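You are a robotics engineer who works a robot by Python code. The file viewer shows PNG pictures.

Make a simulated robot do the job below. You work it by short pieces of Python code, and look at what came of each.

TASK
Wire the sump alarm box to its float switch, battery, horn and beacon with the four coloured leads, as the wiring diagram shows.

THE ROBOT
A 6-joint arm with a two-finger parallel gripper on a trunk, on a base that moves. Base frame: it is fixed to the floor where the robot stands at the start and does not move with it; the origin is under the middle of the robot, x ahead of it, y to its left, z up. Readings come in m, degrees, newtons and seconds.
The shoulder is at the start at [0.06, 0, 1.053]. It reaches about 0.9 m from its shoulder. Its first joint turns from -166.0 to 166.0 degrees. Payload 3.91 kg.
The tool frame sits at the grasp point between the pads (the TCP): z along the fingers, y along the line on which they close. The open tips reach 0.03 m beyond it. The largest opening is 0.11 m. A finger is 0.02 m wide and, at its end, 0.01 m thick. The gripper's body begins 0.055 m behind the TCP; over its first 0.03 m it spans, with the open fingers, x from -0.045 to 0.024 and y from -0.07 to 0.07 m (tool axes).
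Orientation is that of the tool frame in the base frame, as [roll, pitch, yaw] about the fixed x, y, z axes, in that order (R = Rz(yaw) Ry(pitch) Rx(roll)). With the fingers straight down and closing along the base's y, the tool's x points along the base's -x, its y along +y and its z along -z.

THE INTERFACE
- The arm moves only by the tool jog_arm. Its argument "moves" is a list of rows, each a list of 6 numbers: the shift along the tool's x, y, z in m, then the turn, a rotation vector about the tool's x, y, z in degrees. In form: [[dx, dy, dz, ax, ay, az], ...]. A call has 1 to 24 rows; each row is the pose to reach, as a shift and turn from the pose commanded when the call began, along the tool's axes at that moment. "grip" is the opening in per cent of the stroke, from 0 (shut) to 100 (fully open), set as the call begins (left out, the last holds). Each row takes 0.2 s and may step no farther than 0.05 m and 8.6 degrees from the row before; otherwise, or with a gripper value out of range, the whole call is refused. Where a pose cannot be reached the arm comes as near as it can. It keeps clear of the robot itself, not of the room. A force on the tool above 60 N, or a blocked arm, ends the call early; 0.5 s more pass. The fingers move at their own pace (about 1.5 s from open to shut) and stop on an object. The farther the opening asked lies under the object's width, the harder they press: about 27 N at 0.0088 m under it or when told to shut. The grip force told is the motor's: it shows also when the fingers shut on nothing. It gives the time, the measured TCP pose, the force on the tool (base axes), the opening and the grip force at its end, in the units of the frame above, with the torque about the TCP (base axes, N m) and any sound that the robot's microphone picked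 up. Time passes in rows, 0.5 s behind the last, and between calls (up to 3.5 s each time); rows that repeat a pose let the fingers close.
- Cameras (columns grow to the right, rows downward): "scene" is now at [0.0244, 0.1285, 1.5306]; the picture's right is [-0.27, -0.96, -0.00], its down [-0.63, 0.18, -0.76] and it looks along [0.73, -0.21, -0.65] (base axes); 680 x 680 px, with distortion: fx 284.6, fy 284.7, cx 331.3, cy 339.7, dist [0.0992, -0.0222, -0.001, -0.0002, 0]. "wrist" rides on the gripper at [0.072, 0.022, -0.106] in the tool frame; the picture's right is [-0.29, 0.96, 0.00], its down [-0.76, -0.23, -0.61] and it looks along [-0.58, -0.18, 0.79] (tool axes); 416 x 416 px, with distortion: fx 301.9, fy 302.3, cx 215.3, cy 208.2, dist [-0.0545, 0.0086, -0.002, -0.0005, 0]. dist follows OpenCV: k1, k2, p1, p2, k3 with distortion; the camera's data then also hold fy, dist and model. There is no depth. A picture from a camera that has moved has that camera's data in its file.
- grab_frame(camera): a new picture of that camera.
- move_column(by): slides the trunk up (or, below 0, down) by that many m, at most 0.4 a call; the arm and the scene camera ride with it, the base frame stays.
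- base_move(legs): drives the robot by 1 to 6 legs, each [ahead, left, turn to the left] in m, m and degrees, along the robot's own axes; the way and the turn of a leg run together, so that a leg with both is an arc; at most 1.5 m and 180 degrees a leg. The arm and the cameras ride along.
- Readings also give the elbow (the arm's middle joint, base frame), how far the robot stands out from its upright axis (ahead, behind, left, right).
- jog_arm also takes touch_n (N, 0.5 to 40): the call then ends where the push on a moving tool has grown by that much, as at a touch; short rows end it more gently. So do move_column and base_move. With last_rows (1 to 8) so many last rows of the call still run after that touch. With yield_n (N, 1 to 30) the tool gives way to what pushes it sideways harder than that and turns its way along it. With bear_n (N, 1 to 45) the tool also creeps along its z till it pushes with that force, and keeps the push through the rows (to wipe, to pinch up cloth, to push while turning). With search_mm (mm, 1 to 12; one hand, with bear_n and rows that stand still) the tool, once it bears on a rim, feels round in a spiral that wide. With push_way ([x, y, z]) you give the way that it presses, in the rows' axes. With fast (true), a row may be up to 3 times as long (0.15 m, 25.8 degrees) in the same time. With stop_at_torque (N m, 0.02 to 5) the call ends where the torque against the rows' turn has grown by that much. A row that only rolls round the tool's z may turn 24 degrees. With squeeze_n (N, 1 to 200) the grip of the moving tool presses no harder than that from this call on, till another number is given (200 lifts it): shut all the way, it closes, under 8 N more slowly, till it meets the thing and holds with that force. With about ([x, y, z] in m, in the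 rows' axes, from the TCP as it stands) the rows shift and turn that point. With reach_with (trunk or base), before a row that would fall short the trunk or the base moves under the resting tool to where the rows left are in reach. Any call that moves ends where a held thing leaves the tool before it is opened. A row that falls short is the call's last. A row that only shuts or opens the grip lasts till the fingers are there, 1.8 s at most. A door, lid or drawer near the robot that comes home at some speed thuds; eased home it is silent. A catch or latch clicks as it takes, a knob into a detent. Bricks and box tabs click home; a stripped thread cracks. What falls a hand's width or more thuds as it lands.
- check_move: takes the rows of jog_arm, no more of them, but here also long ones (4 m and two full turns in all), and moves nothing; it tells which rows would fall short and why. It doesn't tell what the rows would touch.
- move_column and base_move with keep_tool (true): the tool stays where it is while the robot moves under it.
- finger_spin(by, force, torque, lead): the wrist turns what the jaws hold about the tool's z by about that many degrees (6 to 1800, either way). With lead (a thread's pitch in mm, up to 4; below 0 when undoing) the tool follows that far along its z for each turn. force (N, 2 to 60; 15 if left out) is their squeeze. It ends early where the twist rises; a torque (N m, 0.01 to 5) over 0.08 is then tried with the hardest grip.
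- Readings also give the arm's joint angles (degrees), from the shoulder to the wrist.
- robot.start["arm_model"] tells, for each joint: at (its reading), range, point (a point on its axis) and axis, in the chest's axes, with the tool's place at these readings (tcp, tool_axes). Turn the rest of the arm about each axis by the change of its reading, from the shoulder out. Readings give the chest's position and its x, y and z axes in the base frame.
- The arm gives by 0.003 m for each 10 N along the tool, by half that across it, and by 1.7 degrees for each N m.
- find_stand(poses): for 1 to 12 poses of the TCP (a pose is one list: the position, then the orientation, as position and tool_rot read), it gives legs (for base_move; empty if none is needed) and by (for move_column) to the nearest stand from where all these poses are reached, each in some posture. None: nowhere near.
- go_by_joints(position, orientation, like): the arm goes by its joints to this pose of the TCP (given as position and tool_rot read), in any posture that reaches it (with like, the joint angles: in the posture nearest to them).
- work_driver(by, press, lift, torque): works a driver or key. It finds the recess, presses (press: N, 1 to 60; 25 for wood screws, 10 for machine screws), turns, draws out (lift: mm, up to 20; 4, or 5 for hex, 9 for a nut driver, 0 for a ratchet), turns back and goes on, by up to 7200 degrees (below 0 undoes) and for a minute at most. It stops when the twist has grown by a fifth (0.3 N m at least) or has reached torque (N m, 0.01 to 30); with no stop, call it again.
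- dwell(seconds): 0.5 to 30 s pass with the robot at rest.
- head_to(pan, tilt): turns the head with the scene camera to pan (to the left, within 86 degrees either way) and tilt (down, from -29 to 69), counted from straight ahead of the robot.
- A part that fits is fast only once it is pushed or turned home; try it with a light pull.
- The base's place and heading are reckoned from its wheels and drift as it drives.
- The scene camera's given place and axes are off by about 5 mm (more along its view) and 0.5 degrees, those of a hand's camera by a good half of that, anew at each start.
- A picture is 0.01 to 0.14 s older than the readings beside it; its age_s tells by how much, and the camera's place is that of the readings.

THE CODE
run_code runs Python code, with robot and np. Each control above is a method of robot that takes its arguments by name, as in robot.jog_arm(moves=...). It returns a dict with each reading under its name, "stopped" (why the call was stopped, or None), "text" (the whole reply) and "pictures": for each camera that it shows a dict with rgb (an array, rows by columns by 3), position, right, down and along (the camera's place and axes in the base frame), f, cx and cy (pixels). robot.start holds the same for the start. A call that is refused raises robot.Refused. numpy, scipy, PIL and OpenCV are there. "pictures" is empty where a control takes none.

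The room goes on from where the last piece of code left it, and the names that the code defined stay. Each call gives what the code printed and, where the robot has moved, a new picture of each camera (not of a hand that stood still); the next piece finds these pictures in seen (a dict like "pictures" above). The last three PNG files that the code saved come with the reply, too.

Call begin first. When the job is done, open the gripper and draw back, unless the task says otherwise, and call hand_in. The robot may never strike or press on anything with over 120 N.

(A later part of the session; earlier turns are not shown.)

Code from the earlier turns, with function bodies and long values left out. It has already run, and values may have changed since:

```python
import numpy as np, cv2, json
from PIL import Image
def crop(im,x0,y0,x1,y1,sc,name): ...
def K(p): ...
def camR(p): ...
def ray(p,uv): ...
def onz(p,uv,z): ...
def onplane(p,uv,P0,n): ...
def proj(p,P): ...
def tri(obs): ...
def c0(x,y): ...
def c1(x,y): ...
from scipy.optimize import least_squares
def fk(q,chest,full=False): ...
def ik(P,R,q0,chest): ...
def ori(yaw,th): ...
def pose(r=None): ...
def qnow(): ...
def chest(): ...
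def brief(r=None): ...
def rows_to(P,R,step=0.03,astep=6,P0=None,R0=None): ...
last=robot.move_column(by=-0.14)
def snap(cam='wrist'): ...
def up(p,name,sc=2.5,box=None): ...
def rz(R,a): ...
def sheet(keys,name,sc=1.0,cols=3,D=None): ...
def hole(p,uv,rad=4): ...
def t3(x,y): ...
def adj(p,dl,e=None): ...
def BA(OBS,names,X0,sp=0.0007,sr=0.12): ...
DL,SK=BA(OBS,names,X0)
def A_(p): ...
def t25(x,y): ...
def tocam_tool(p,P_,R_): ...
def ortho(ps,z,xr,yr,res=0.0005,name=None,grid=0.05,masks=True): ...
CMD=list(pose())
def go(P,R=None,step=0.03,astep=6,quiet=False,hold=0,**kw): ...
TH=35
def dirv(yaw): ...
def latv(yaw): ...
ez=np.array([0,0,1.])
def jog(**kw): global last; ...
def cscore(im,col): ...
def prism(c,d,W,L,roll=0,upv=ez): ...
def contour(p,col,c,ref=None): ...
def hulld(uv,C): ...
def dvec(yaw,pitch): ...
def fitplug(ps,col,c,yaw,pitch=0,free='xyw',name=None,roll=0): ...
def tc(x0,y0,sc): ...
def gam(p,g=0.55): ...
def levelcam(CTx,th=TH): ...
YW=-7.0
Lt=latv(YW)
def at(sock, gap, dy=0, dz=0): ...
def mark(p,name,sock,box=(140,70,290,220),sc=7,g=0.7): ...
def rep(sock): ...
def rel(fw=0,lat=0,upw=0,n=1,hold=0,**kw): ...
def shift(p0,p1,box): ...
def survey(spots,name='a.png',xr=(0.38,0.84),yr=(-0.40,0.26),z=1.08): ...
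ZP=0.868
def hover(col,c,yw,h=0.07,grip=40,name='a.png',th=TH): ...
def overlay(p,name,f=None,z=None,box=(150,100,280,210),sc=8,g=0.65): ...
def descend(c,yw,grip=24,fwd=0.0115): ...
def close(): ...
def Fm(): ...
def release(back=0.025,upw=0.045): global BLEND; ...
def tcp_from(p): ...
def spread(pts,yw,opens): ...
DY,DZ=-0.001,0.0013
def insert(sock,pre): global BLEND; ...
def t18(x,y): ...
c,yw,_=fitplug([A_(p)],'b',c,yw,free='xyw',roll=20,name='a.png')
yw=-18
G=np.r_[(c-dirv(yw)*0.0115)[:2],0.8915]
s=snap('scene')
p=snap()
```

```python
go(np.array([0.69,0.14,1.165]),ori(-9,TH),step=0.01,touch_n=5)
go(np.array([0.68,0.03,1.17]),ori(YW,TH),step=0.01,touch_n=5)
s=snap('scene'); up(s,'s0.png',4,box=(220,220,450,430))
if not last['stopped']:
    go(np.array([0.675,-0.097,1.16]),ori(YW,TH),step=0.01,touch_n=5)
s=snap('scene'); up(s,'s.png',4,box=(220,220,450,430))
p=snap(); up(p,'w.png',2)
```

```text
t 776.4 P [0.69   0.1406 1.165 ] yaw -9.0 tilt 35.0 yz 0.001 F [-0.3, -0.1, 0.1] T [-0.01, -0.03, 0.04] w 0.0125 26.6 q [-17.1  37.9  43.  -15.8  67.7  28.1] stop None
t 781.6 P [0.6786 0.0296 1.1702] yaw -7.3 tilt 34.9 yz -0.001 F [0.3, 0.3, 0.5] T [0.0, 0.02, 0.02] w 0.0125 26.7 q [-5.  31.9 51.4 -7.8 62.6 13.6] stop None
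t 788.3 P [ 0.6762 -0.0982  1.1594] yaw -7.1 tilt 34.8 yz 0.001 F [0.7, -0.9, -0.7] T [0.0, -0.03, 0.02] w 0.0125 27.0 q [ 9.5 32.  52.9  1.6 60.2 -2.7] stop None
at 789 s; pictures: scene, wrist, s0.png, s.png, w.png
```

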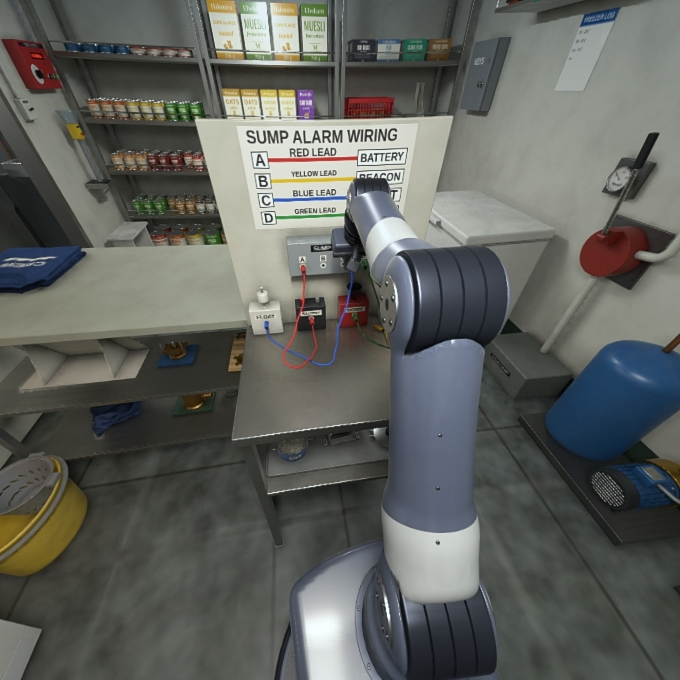

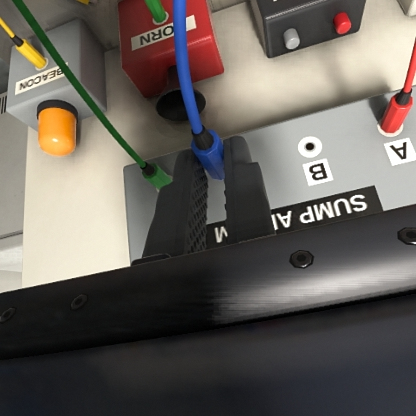

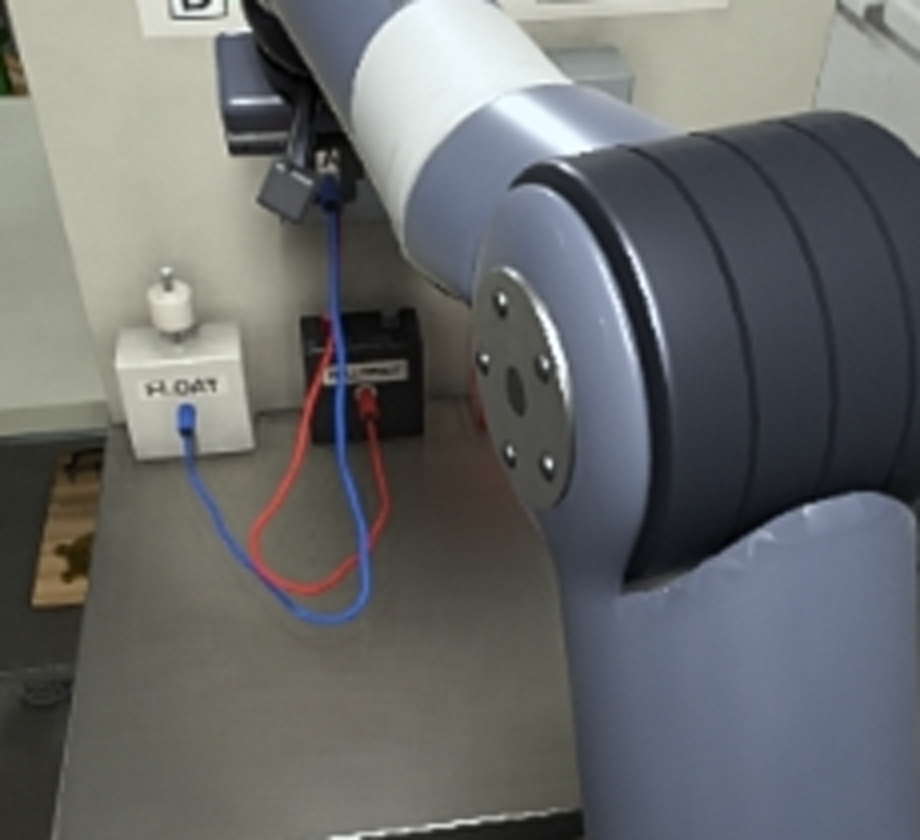

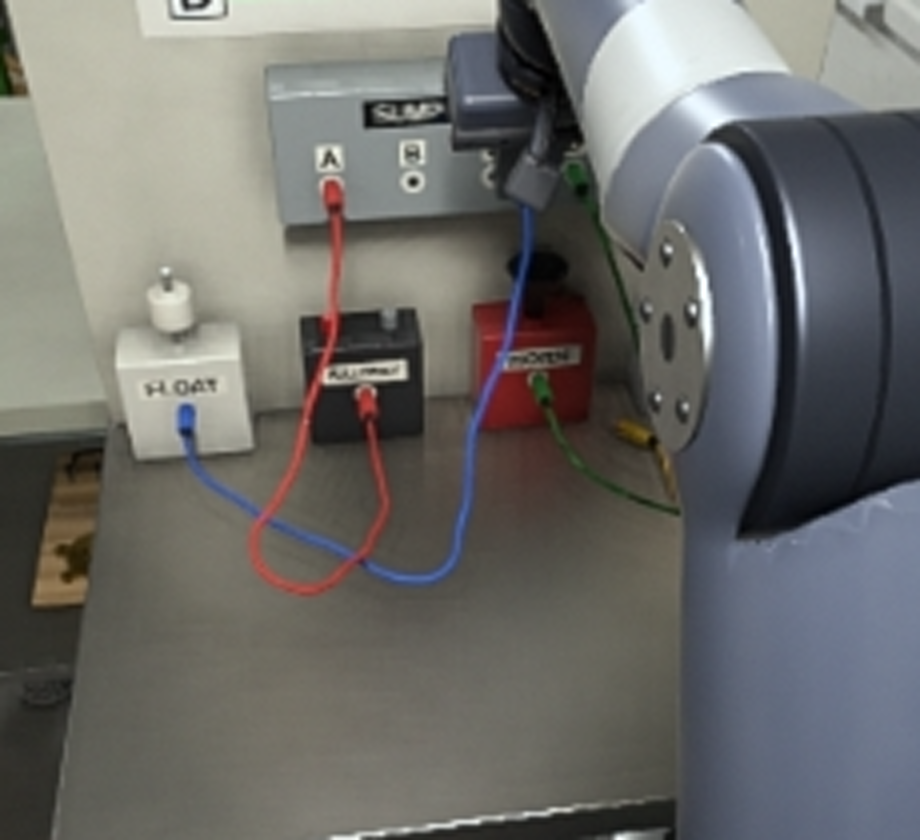

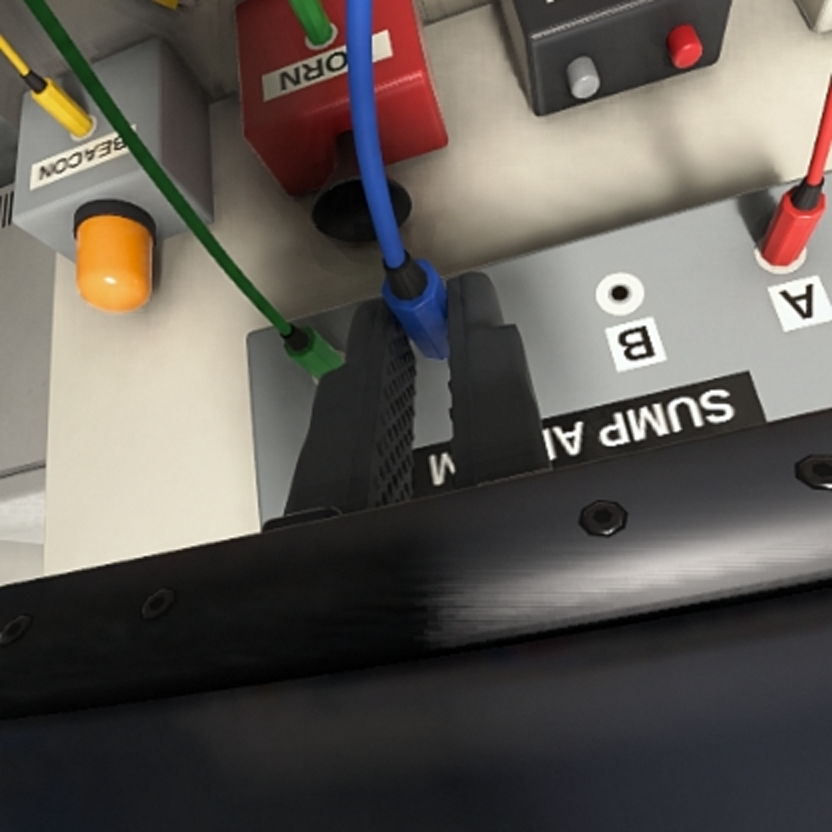

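```python
go(at('C',0.045,DY,DZ),ori(YW,TH),step=0.008,touch_n=5)
go(at('C',0.021,DY,DZ),ori(YW,TH),step=0.005,hold=2)
rep('C')
p=snap(); overlay(p,'a.png'); mark(p,'m.png','C')
```

```text
t 790.8 P [ 0.707  -0.1013  1.1245] yaw -7.1 tilt 34.8 yz 0.001 F [0.3, 0.8, 0.3] T [0.02, -0.01, 0.01] w 0.0125 27.0 q [ 9.4 37.8 50.1  1.5 57.2 -2.6] stop None
t 792.5 P [ 0.7306 -0.1048  1.1252] yaw -7.1 tilt 34.8 yz 0.001 F [0.3, 0.3, 0.7] T [0.0, -0.03, 0.03] w 0.0125 26.8 q [ 9.3 42.3 42.8  1.4 60.1 -2.4] stop None
   gap 19.7 lat -2.0 up 1.9 | F fwd 0.2 lat 0.0 up 0.1 | w 0.0125 []
at 793 s; pictures: scene, wrist, a.png, m.png
```

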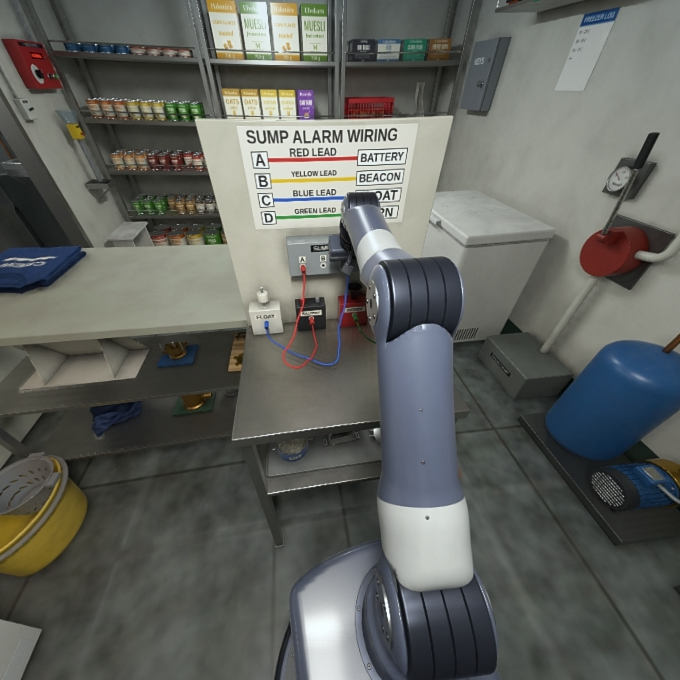

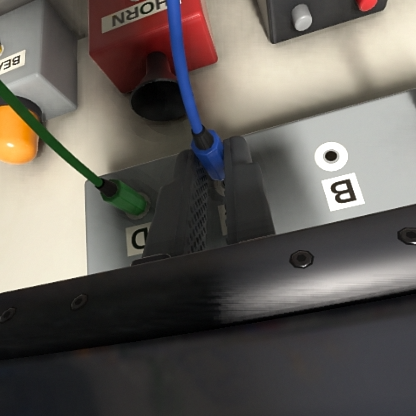

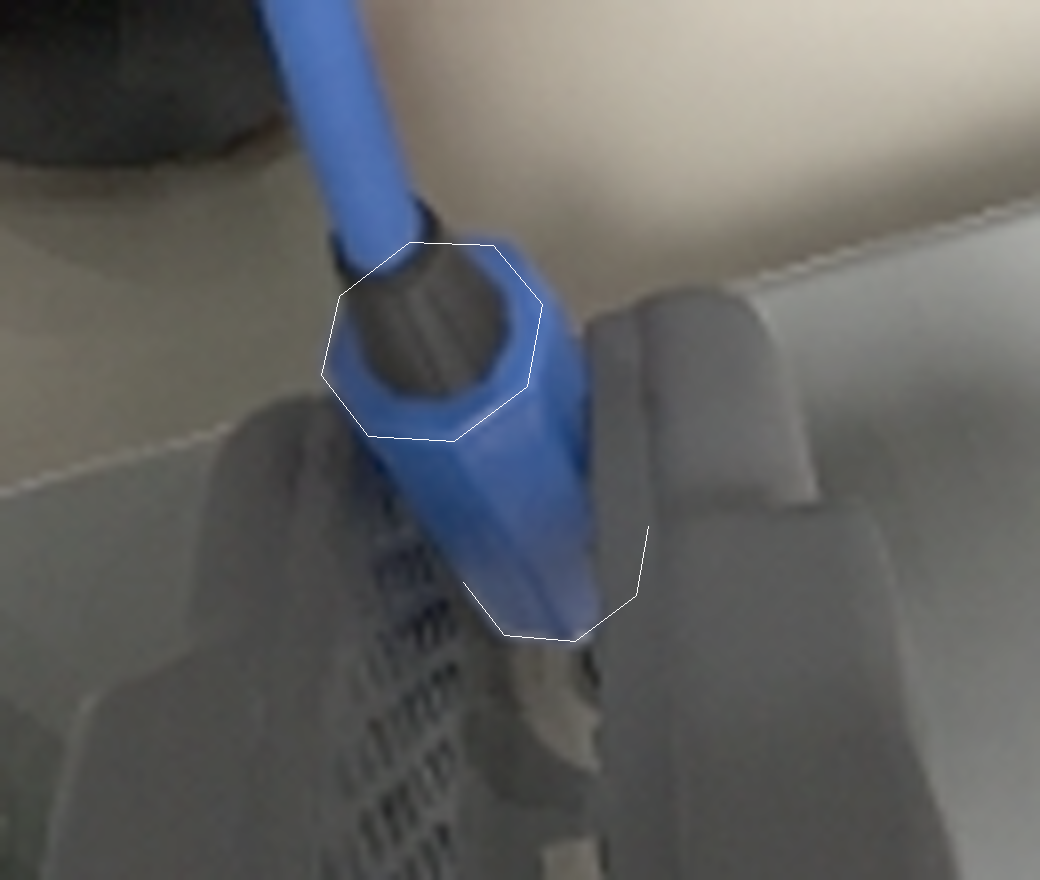

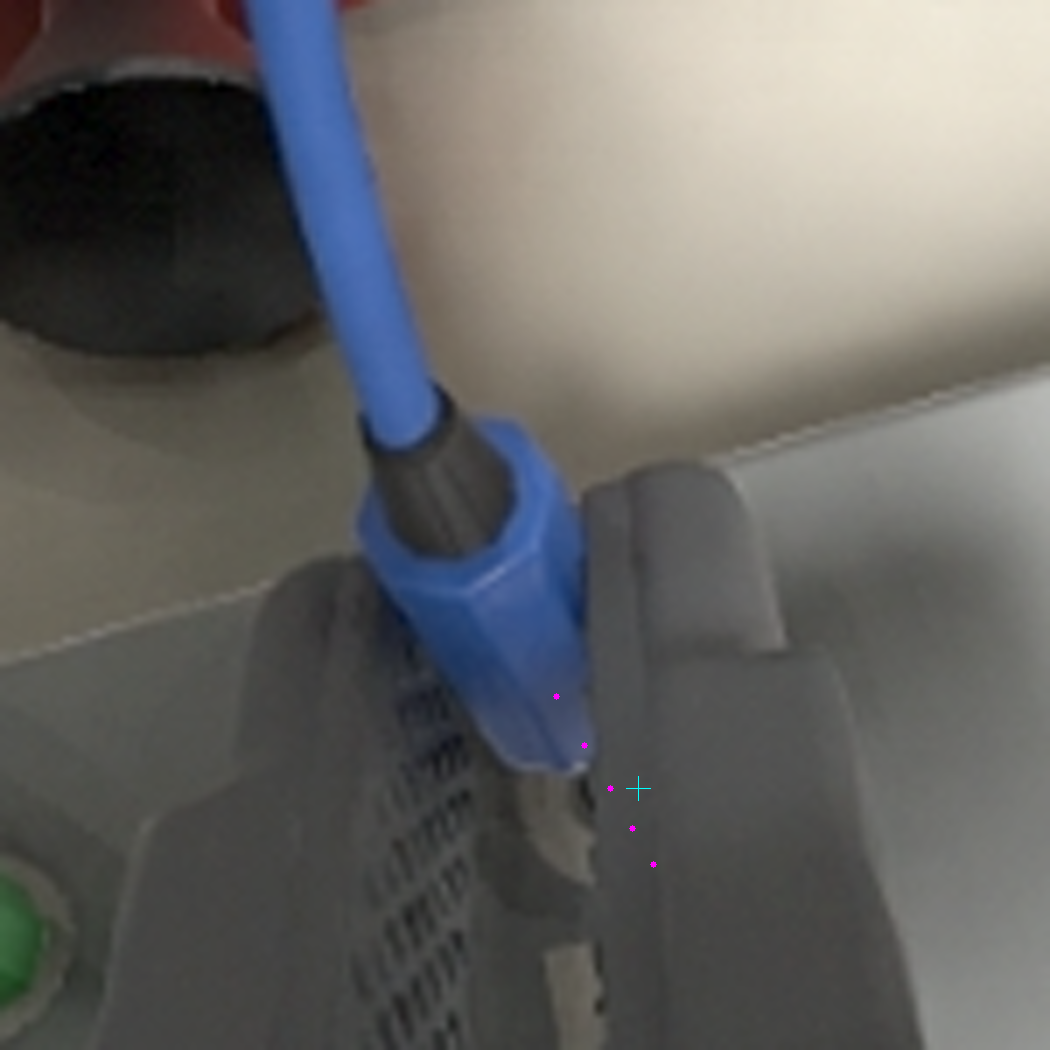

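```python
q=A_(p)
def facept(q,uv,S):
    # intersect pixel ray with the socket face plane
    f=lambda a: proj(q,S+Lt*a[0]+ez*a[1])-np.array(uv)
    return least_squares(lambda a:np.ravel(f(a/1e3)),[0.,0.]).x
g=p['rgb'].astype(float).mean(2)
sub=g[135:178,308:354]
m=(sub>195).astype('u1'); n,lab,st,cen=cv2.connectedComponentsWithStats(m); k=1+np.argmax(st[1:,4])
cs=max(cv2.findContours((lab==k).astype('u1'),cv2.RETR_EXTERNAL,cv2.CHAIN_APPROX_NONE)[0],key=len)[:,0]+[308,135]
P2=np.array([facept(q,uv,SK['B']) for uv in cs])
o=least_squares(lambda a:np.hypot(*(P2-a[:2]).T)-a[2],[0,0,7],loss='cauchy',f_scale=0.3).x; print('B offset lat,up,r',o)
box=(140,70,290,220);sc=7
im=cv2.resize(gam(p,0.55)['rgb'][box[1]:box[3],box[0]:box[2]],None,fx=sc,fy=sc,interpolation=cv2.INTER_CUBIC)
T=lambda a:tuple(int(round(t)) for t in (np.array(a)-box[:2]+.5)*sc-.5)
cC=SK['C']+Lt*o[0]/1e3+ez*o[1]/1e3
for a in np.arange(0,360,10): cv2.circle(im,T(proj(q,cC+(Lt*np.cos(np.radians(a))+ez*np.sin(np.radians(a)))*(o[2]+0.25)/1e3)),2,(255,255,0),-1)
print(T(proj(q,cC)))
cv2.drawMarker(im,T(proj(q,cC)),(255,255,0),cv2.MARKER_CROSS,20,1)
Image.fromarray(im[600:1000,400:850]).resize((900,800)).save('m.png')
```

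```text
B offset lat,up,r [-1.4115 -0.6247  8.9306]
(621, 786)
at 793 s; pictures: m.png
```

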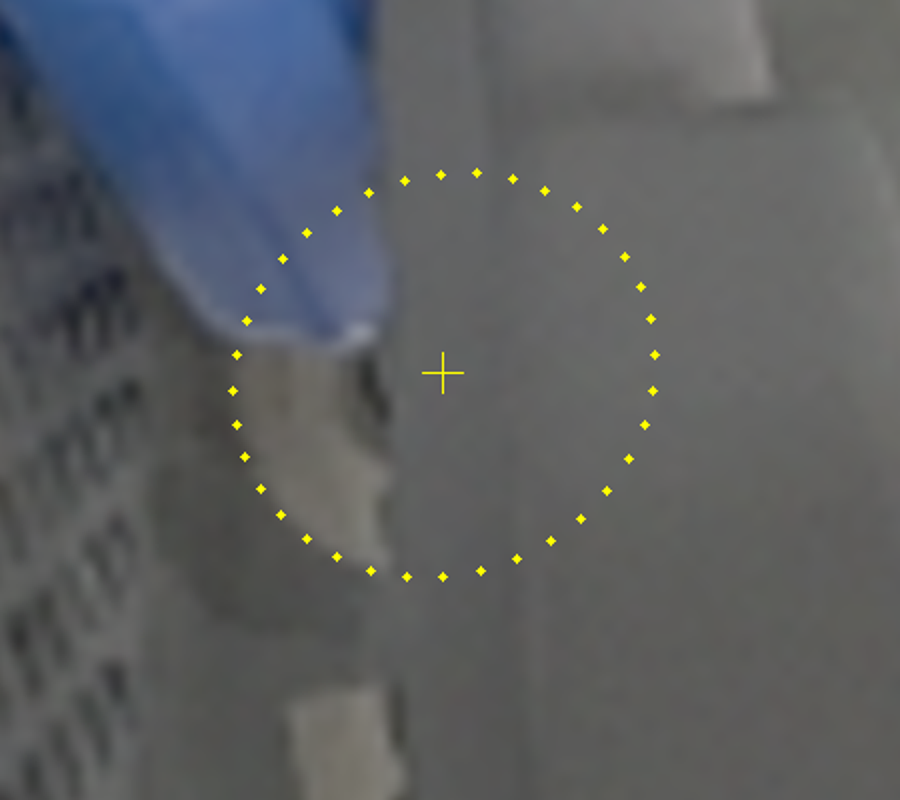

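```python
BLEND=0
rel(0,0.0008,-0.0002)
ok=insert('C',0.007)
print(ok)
p=snap('wrist'); up(p,'w.png',2)
```

```text
gap 14.0 lat -0.2 up 1.2 | F fwd 0.1 lat -0.2 up 0.1 | w 0.0125 []
   gap 11.8 lat -0.0 up 1.6 | F fwd -0.1 lat 0.3 up -0.2 | w 0.0125 []
   gap 11.3 lat -0.4 up 0.3 | F fwd 0.1 lat -0.1 up -0.5 | w 0.0125 []
   gap 9.7 lat 0.4 up 1.1 | F fwd -1.6 lat -1.8 up 0.5 | w 0.0125 []
   gap 8.5 lat -1.5 up 0.4 | F fwd -1.8 lat -1.3 up 0.1 | w 0.0125 []
   gap 7.1 lat -0.2 up 1.0 | F fwd -3.6 lat -1.2 up 1.0 | w 0.0125 []
   gap 6.8 lat -0.0 up 0.7 | F fwd -5.9 lat -0.9 up 0.7 | w 0.0125 []
   gap 6.4 lat 0.0 up 0.8 | F fwd -7.4 lat -0.9 up 0.3 | w 0.0125 []
   gap 4.5 lat 0.6 up 1.0 | F fwd -9.2 lat -0.4 up 0.2 | w 0.0125 []
   gap 4.0 lat -1.1 up 1.8 | F fwd -11.9 lat -1.5 up 0.3 | w 0.0125 []
   gap 2.7 lat -1.6 up 0.2 | F fwd -9.2 lat -0.2 up 1.0 | w 0.0125 ['heard: snap']
   gap 1.0 lat -1.8 up 1.7 | F fwd -9.4 lat -0.9 up 0.6 | w 0.0125 []
   gap 0.8 lat -1.9 up 1.9 | F fwd -12.9 lat -0.0 up -1.4 | w 0.0125 []
   gap 1.2 lat -2.0 up 1.5 | F fwd -1.0 lat 0.6 up 1.4 | w 0.0125 []
   gap 1.5 lat -2.0 up 1.2 | F fwd 3.4 lat 1.1 up 2.3 | w 0.0125 []
pull 3.434398303596934
   gap 1.2 lat -2.0 up 1.5 | F fwd -6.9 lat 0.4 up 1.8 | w 0.0125 []
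   gap 1.3 lat -1.9 up 1.4 | F fwd -1.1 lat -0.7 up 0.3 | w 0.0125 []
True
at 812 s; pictures: scene, wrist, w.png
```

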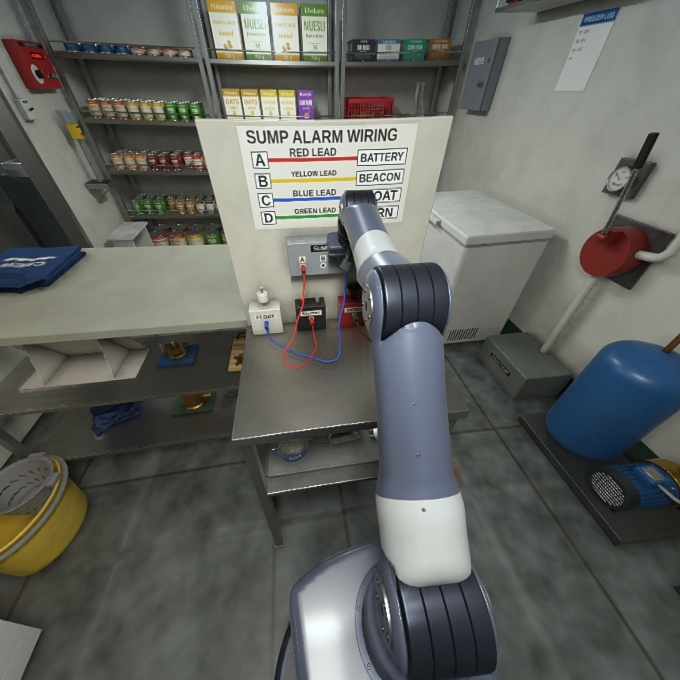

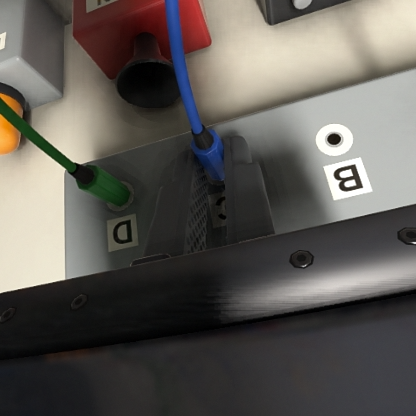

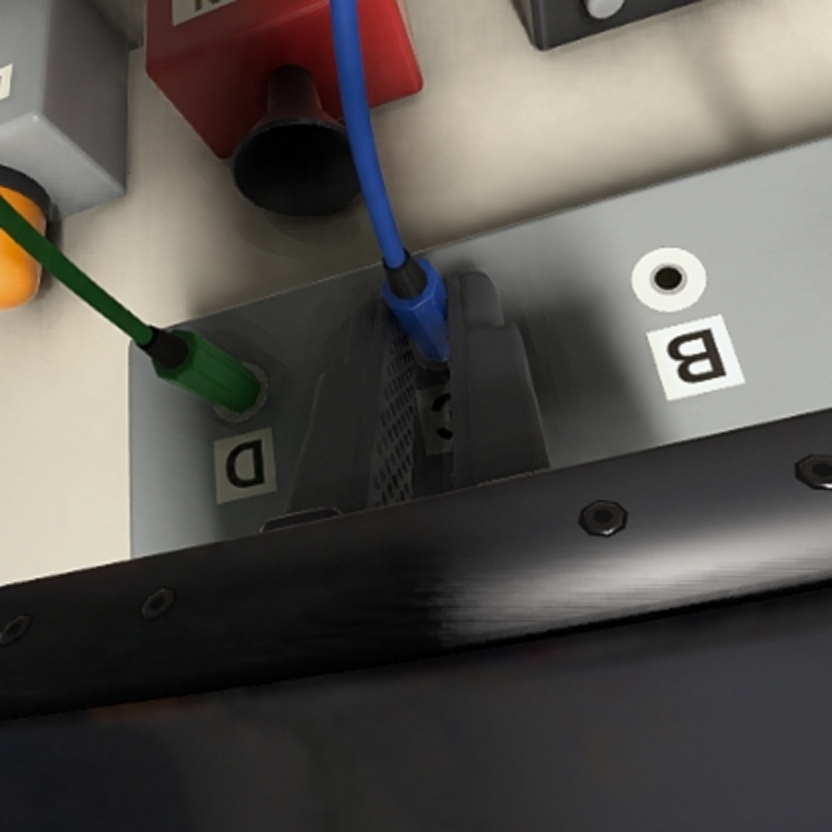

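```python
p=release(); up(p,'w0.png',2)
go(np.array([0.66,-0.10,1.21]),ori(YW,TH),step=0.015)
pa=snap()
go(np.array([0.62,-0.27,1.20]),ori(0,15),step=0.02)
pb=snap(); up(pb,'w.png',2)
go(np.array([0.55,-0.36,1.18]),ori(15,15),step=0.02)
pc=snap(); up(pc,'w2.png',2)
```

```text
t 814.7 P [ 0.7244 -0.1028  1.1686] yaw -7.3 tilt 34.9 yz -0.001 F [-0.4, -0.2, 0.1] T [0.0, 0.01, -0.03] w 0.0302 0.1 q [ 9.2 41.4 36.6  1.2 67.1 -2.2] stop None
t 816.3 P [ 0.6602 -0.0997  1.2088] yaw -7.3 tilt 34.9 yz -0.001 F [0.3, 0.1, -0.1] T [0.04, 0.0, 0.0] w 0.0302 0.0 q [10.  29.8 48.   1.7 67.3 -3. ] stop None
t 819.0 P [ 0.6203 -0.268   1.1969] yaw -0.3 tilt 15.4 yz 0.005 F [0.5, -0.3, 0.3] T [0.01, 0.0, -0.01] w 0.0302 0.1 q [ 28.   51.1   9.5   7.6 105.6 -24.7] stop None
t 820.6 P [ 0.5491 -0.3602  1.1771] yaw 15.2 tilt 15.2 yz 0.003 F [-0.9, 0.2, 0.5] T [0.01, -0.02, 0.01] w 0.0302 0.0 q [ 40.6  49.   17.   13.1 105.  -51.2] stop None
at 821 s; pictures: scene, wrist, w0.png, w.png, w2.png
```

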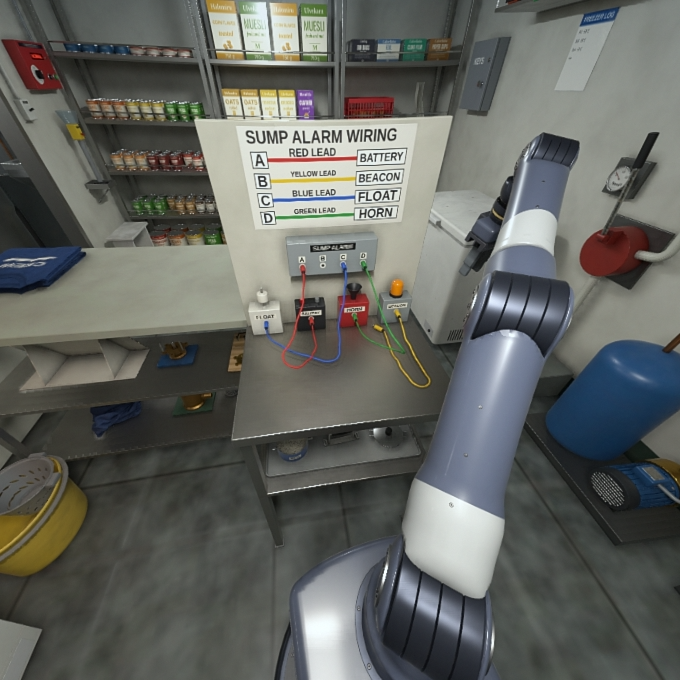

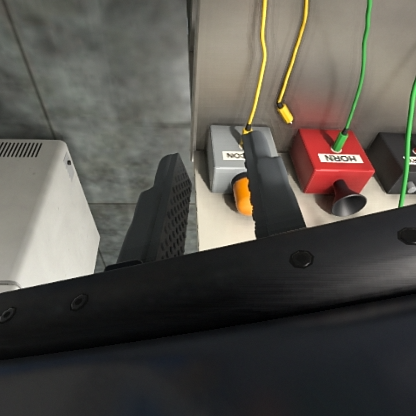

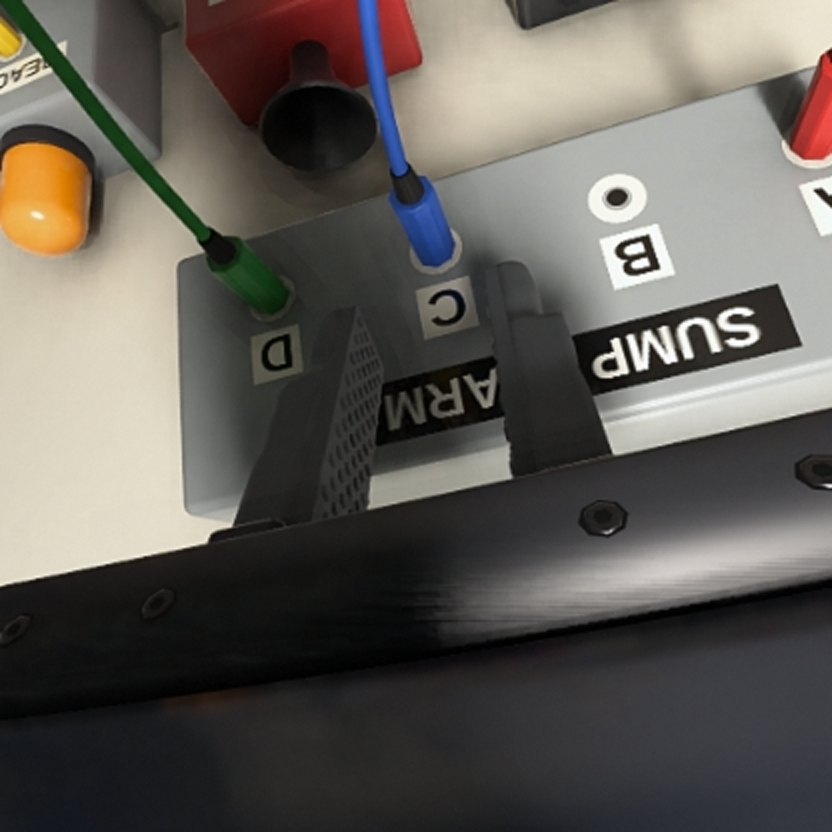

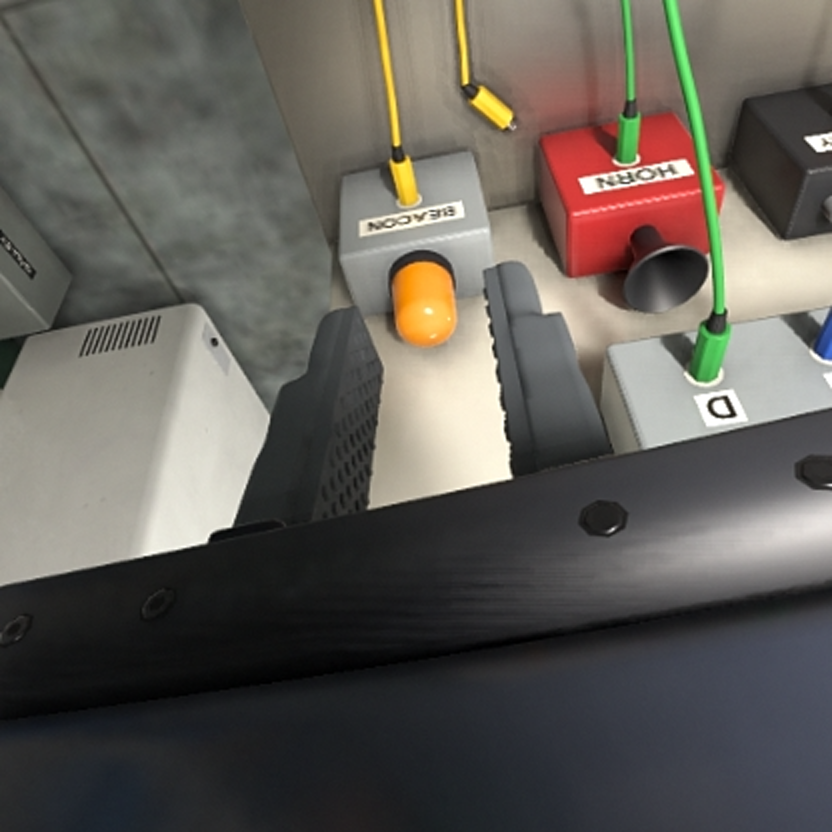

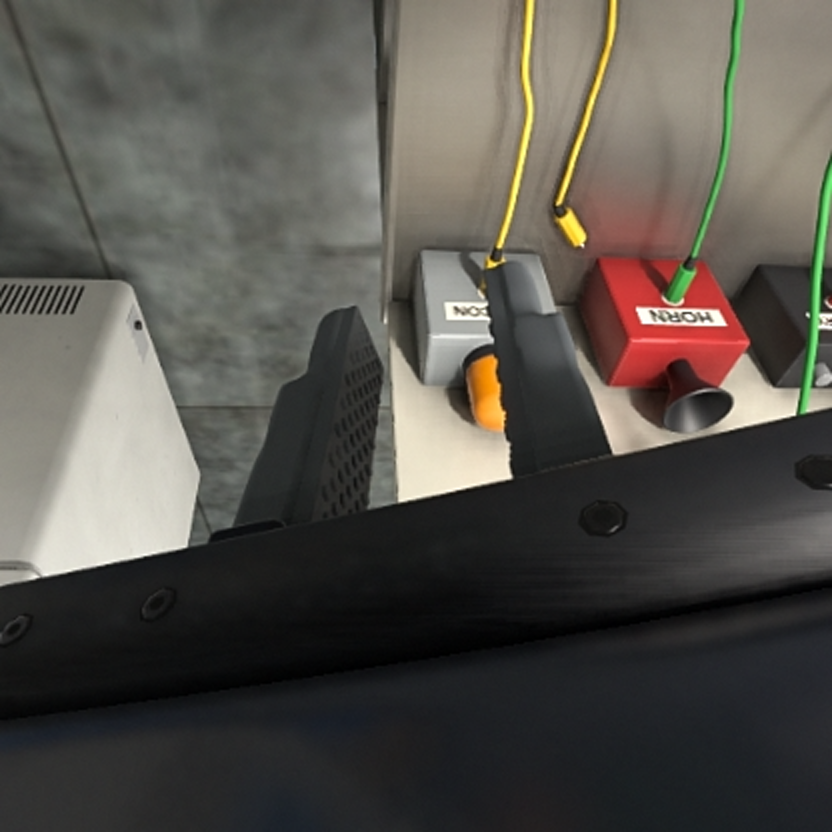

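```python
c,yw,_=fitplug([A_(pb),A_(pc)],'y',np.array([0.731,-0.230,ZP]),35,free='xyw',roll=20,name='a0.png')
TY=20
R=ori(TY,TH)
H=c+ez*(0.023+0.07)-dirv(TY)*0.03
go(H-R[:,2]*0.12+np.array([0,-0.03,0]),R,grip=34,step=0.015,touch_n=5)
go(H,R,step=0.01,touch_n=4)
p=snap()
c,yw,_=fitplug([A_(p)],'y',c,yw,free='xyw',roll=20,name='a.png')
s=snap('scene'); up(s,'s.png',4,box=(260,210,490,420))
```

```text
{'x': 731.26, 'y': -229.59, 'z': 868.0, 'w': 34.15, 'p': 0.0, 'W': 12.0, 'L': 30.0, 'r': 20.0} med 0.59 p90 1.38
t 827.5 P [ 0.6392 -0.2938  1.0584] yaw 19.8 tilt 34.8 yz 0.000 F [0.1, -0.6, 0.0] T [0.01, -0.01, 0.01] w 0.0375 0.0 q [ 35.4  45.9  47.8  30.4  67.8 -62.3] stop None
t 833.0 P [ 0.703  -0.2389  0.9592] yaw 19.8 tilt 35.1 yz -0.006 F [0.2, 0.1, 0.2] T [-0.01, -0.01, -0.03] w 0.0375 0.0 q [ 27.7  54.7  49.2  31.1  54.8 -61.1] stop None
{'x': 729.28, 'y': -229.5, 'z': 868.0, 'w': 33.33, 'p': 0.0, 'W': 12.0, 'L': 30.0, 'r': 20.0} med 0.61 p90 3.04
at 833 s; pictures: scene, wrist, a0.png, a.png, s.png
```

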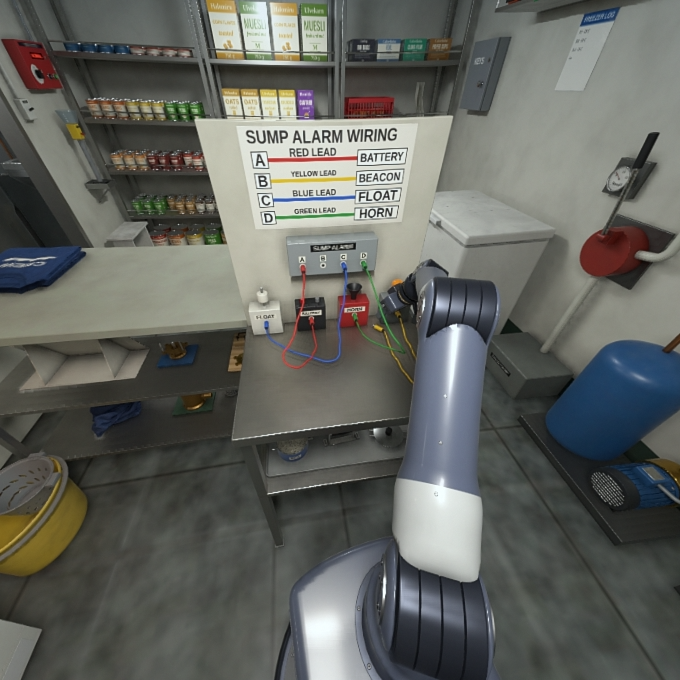

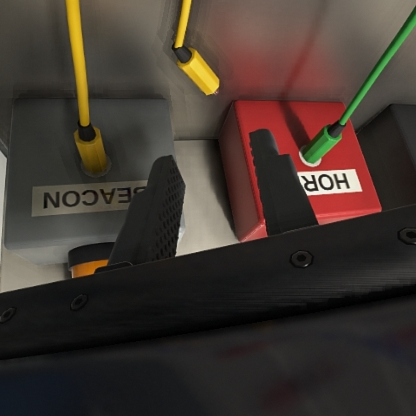

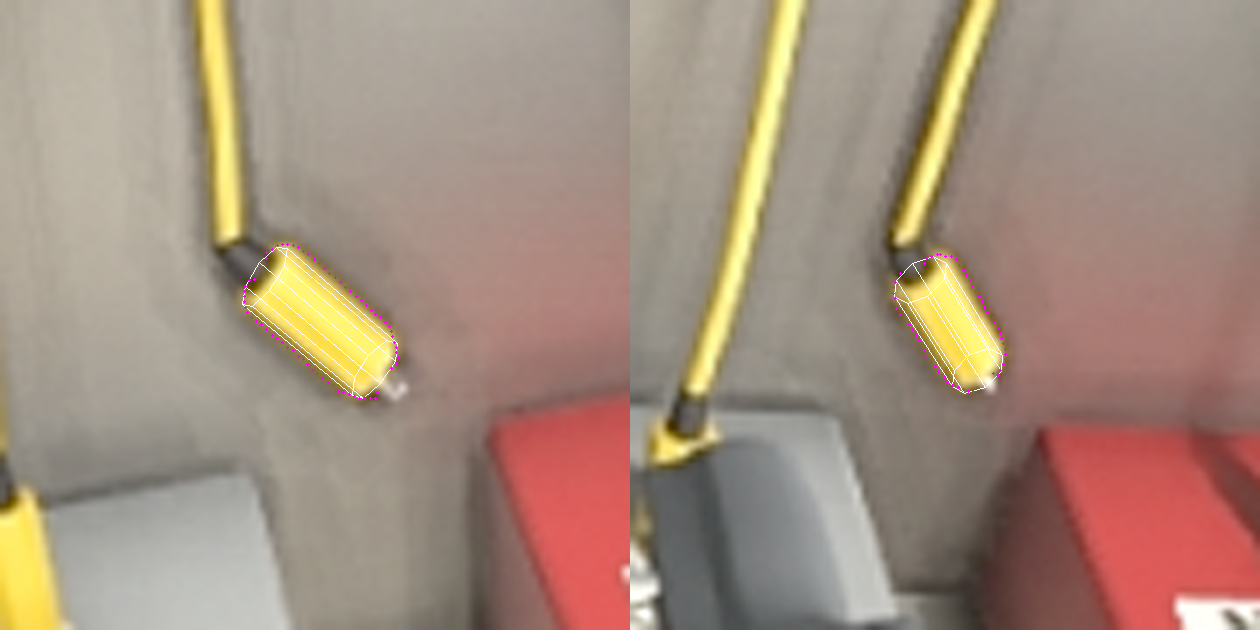

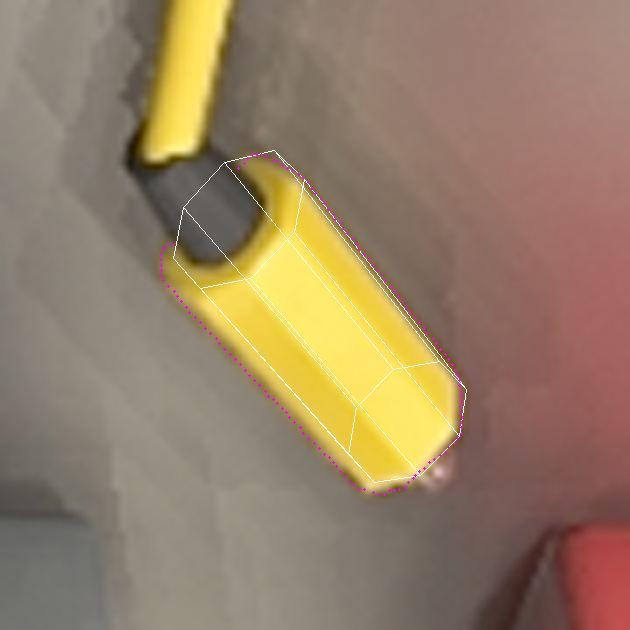

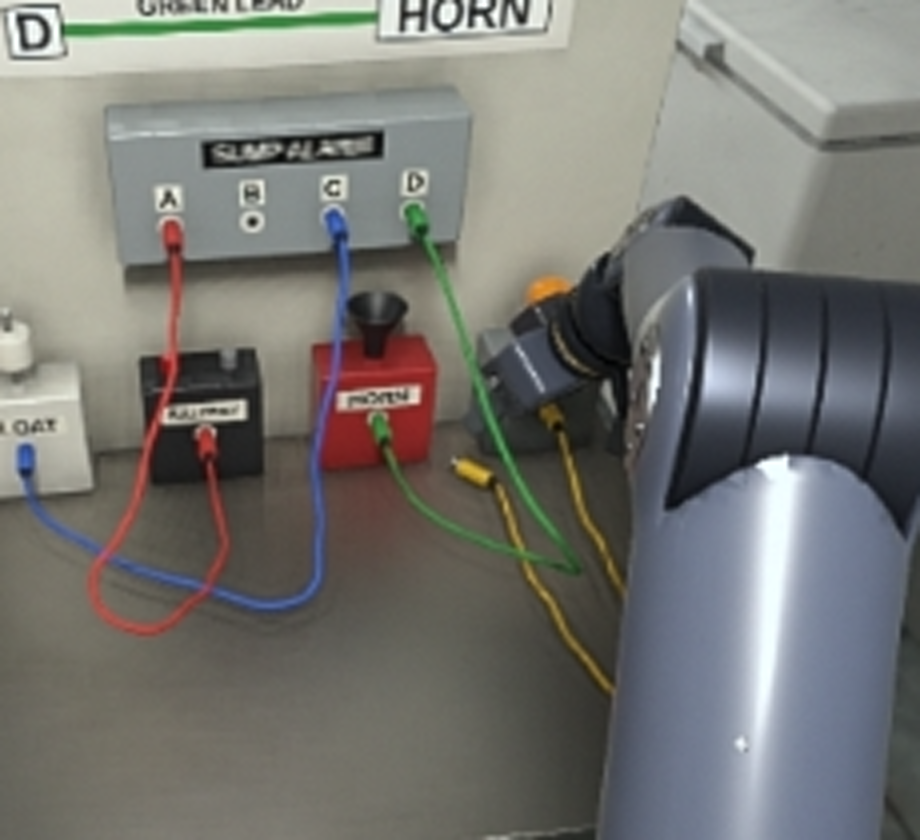

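```python
c=np.array([0.7296,-0.2299,ZP])
G=np.r_[(c-dirv(TY)*0.0115)[:2],0.8915]
go(G+ez*0.035-dirv(TY)*0.008,R,grip=27,step=0.006,touch_n=4)
if not last['stopped']: go(G+ez*0.014,R,step=0.004,touch_n=4)
if not last['stopped']: go(G,R,step=0.002,touch_n=4)
p=snap(); overlay(p,'a.png')
s=snap('scene'); up(s,'s.png',4,box=(260,210,490,420))
```

```text
t 834.9 P [ 0.7128 -0.2364  0.9266] yaw 19.9 tilt 35.0 yz -0.003 F [-0.4, -0.6, 0.2] T [-0.03, 0.01, 0.01] w 0.0296 0.0 q [ 27.   58.1  48.8  32.   51.9 -62.3] stop None
t 836.6 P [ 0.7178 -0.2331  0.906 ] yaw 20.4 tilt 35.1 yz 0.004 F [0.4, 0.1, 0.4] T [0.01, 0.01, 0.0] w 0.0296 0.1 q [ 26.7  60.6  47.9  32.9  50.9 -63.3] stop None
t 838.5 P [ 0.7196 -0.2341  0.8927] yaw 20.4 tilt 35.1 yz 0.004 F [0.8, 0.8, 0.7] T [0.02, 0.01, -0.01] w 0.0296 0.1 q [ 26.6  61.8  47.9  33.5  49.8 -64.1] stop None
at 839 s; pictures: scene, wrist, a.png, s.png
```

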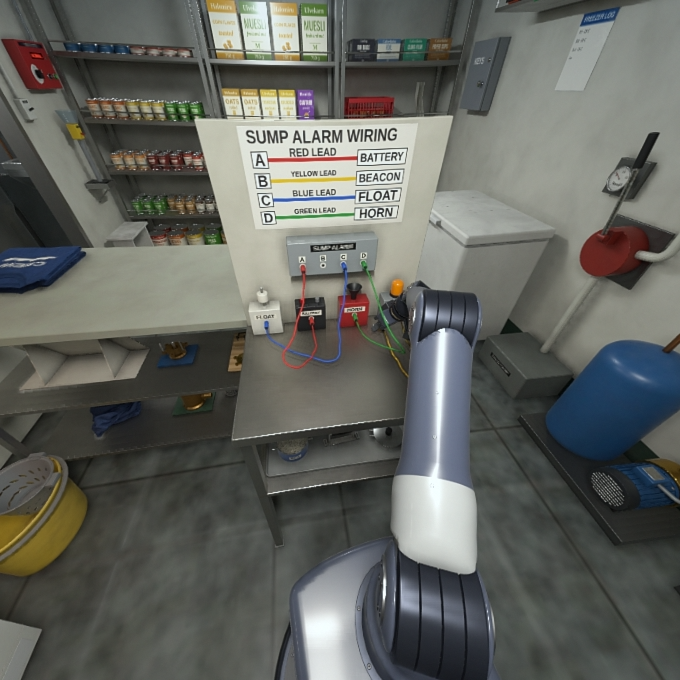

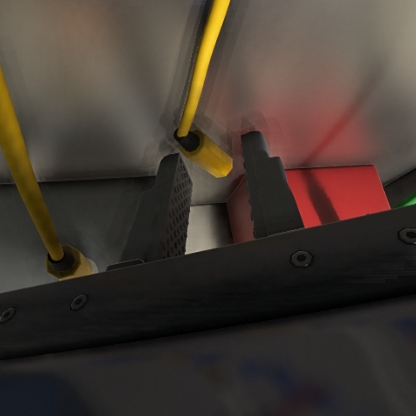

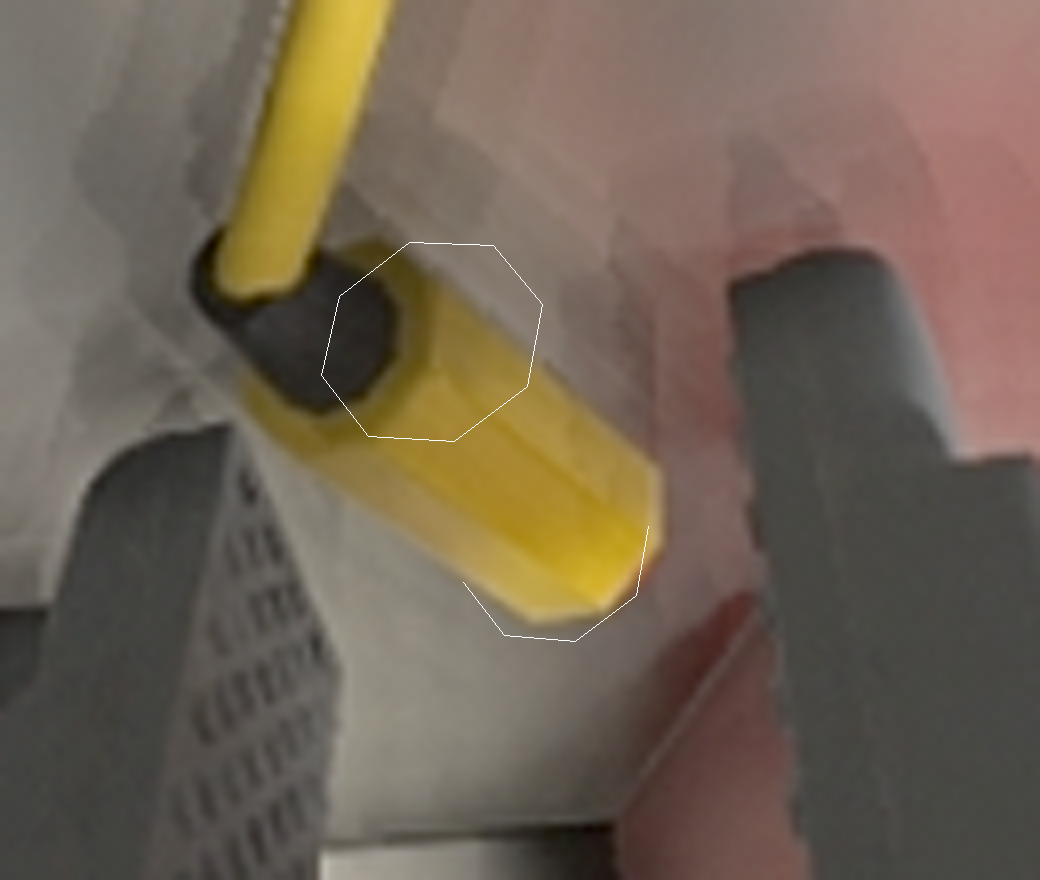

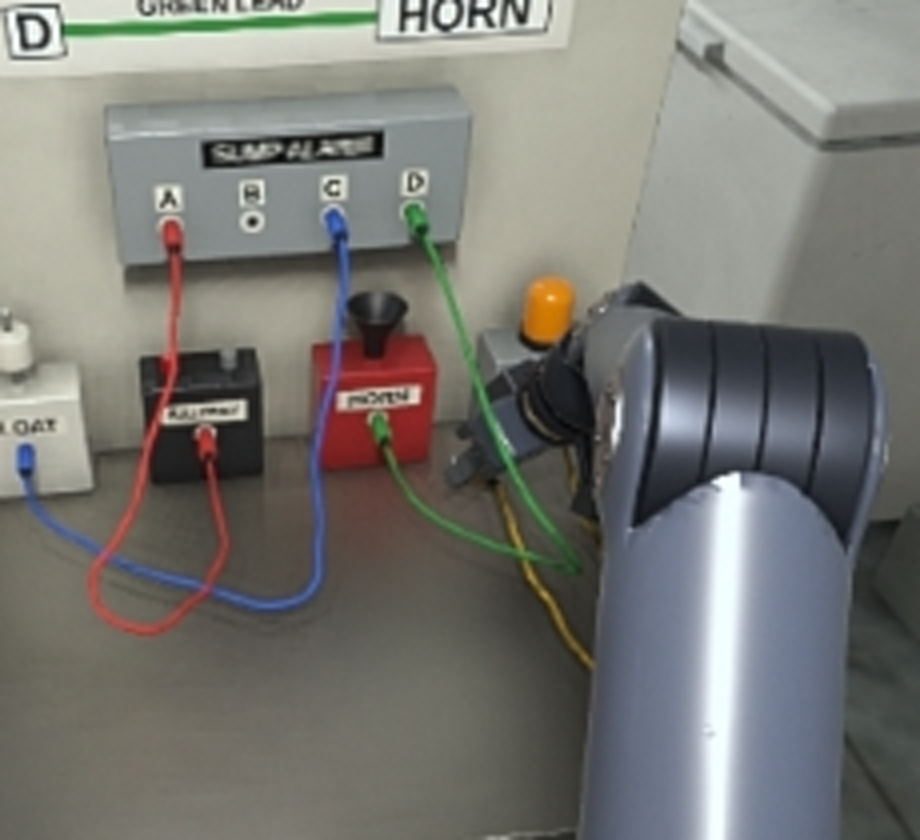

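```python
BLEND=0
go(CMD[0]-CMD[1][:,1]*0.002-ez*0.0008,None,step=0.001,touch_n=4)
for g_ in (20,16,12.5):
    jog(moves=[[0]*6]*3,grip=g_); brief()
p=snap(); overlay(p,'a0.png')
close()
p=snap(); overlay(p,'a.png')
```

```text
t 839.5 P [ 0.7182 -0.2354  0.8913] yaw 20.4 tilt 35.1 yz 0.004 F [-0.5, 0.4, 0.7] T [0.01, -0.05, 0.02] w 0.0296 0.0 q [ 26.8  62.   47.8  33.6  49.8 -64.4] stop None
t 840.5 P [ 0.7182 -0.2353  0.8913] yaw 20.2 tilt 35.0 yz 0.003 F [-0.9, 0.0, -0.2] T [0.01, -0.02, -0.01] w 0.0222 0.0 q [ 26.8  62.   47.7  33.5  49.9 -64.3] stop None
t 841.5 P [ 0.7183 -0.2353  0.8913] yaw 20.2 tilt 35.0 yz 0.003 F [-0.1, -0.4, -0.4] T [0.03, 0.03, 0.0] w 0.0173 0.0 q [ 26.8  62.1  47.6  33.4  50.  -64.2] stop None
t 842.5 P [ 0.7182 -0.2352  0.891 ] yaw 20.3 tilt 35.4 yz 0.001 F [0.3, -1.0, -0.6] T [0.02, -0.01, -0.01] w 0.0135 1.0 q [ 26.8  61.9  48.1  33.9  49.4 -64.8] stop None
t 843.9 P [ 0.7183 -0.2351  0.8909] yaw 20.3 tilt 35.3 yz 0.001 F [0.6, -0.4, 0.1] T [0.0, -0.02, -0.02] w 0.0127 26.1 q [ 26.8  61.9  48.   33.7  49.5 -64.6] stop None
at 844 s; pictures: scene, wrist, a0.png, a.png
```

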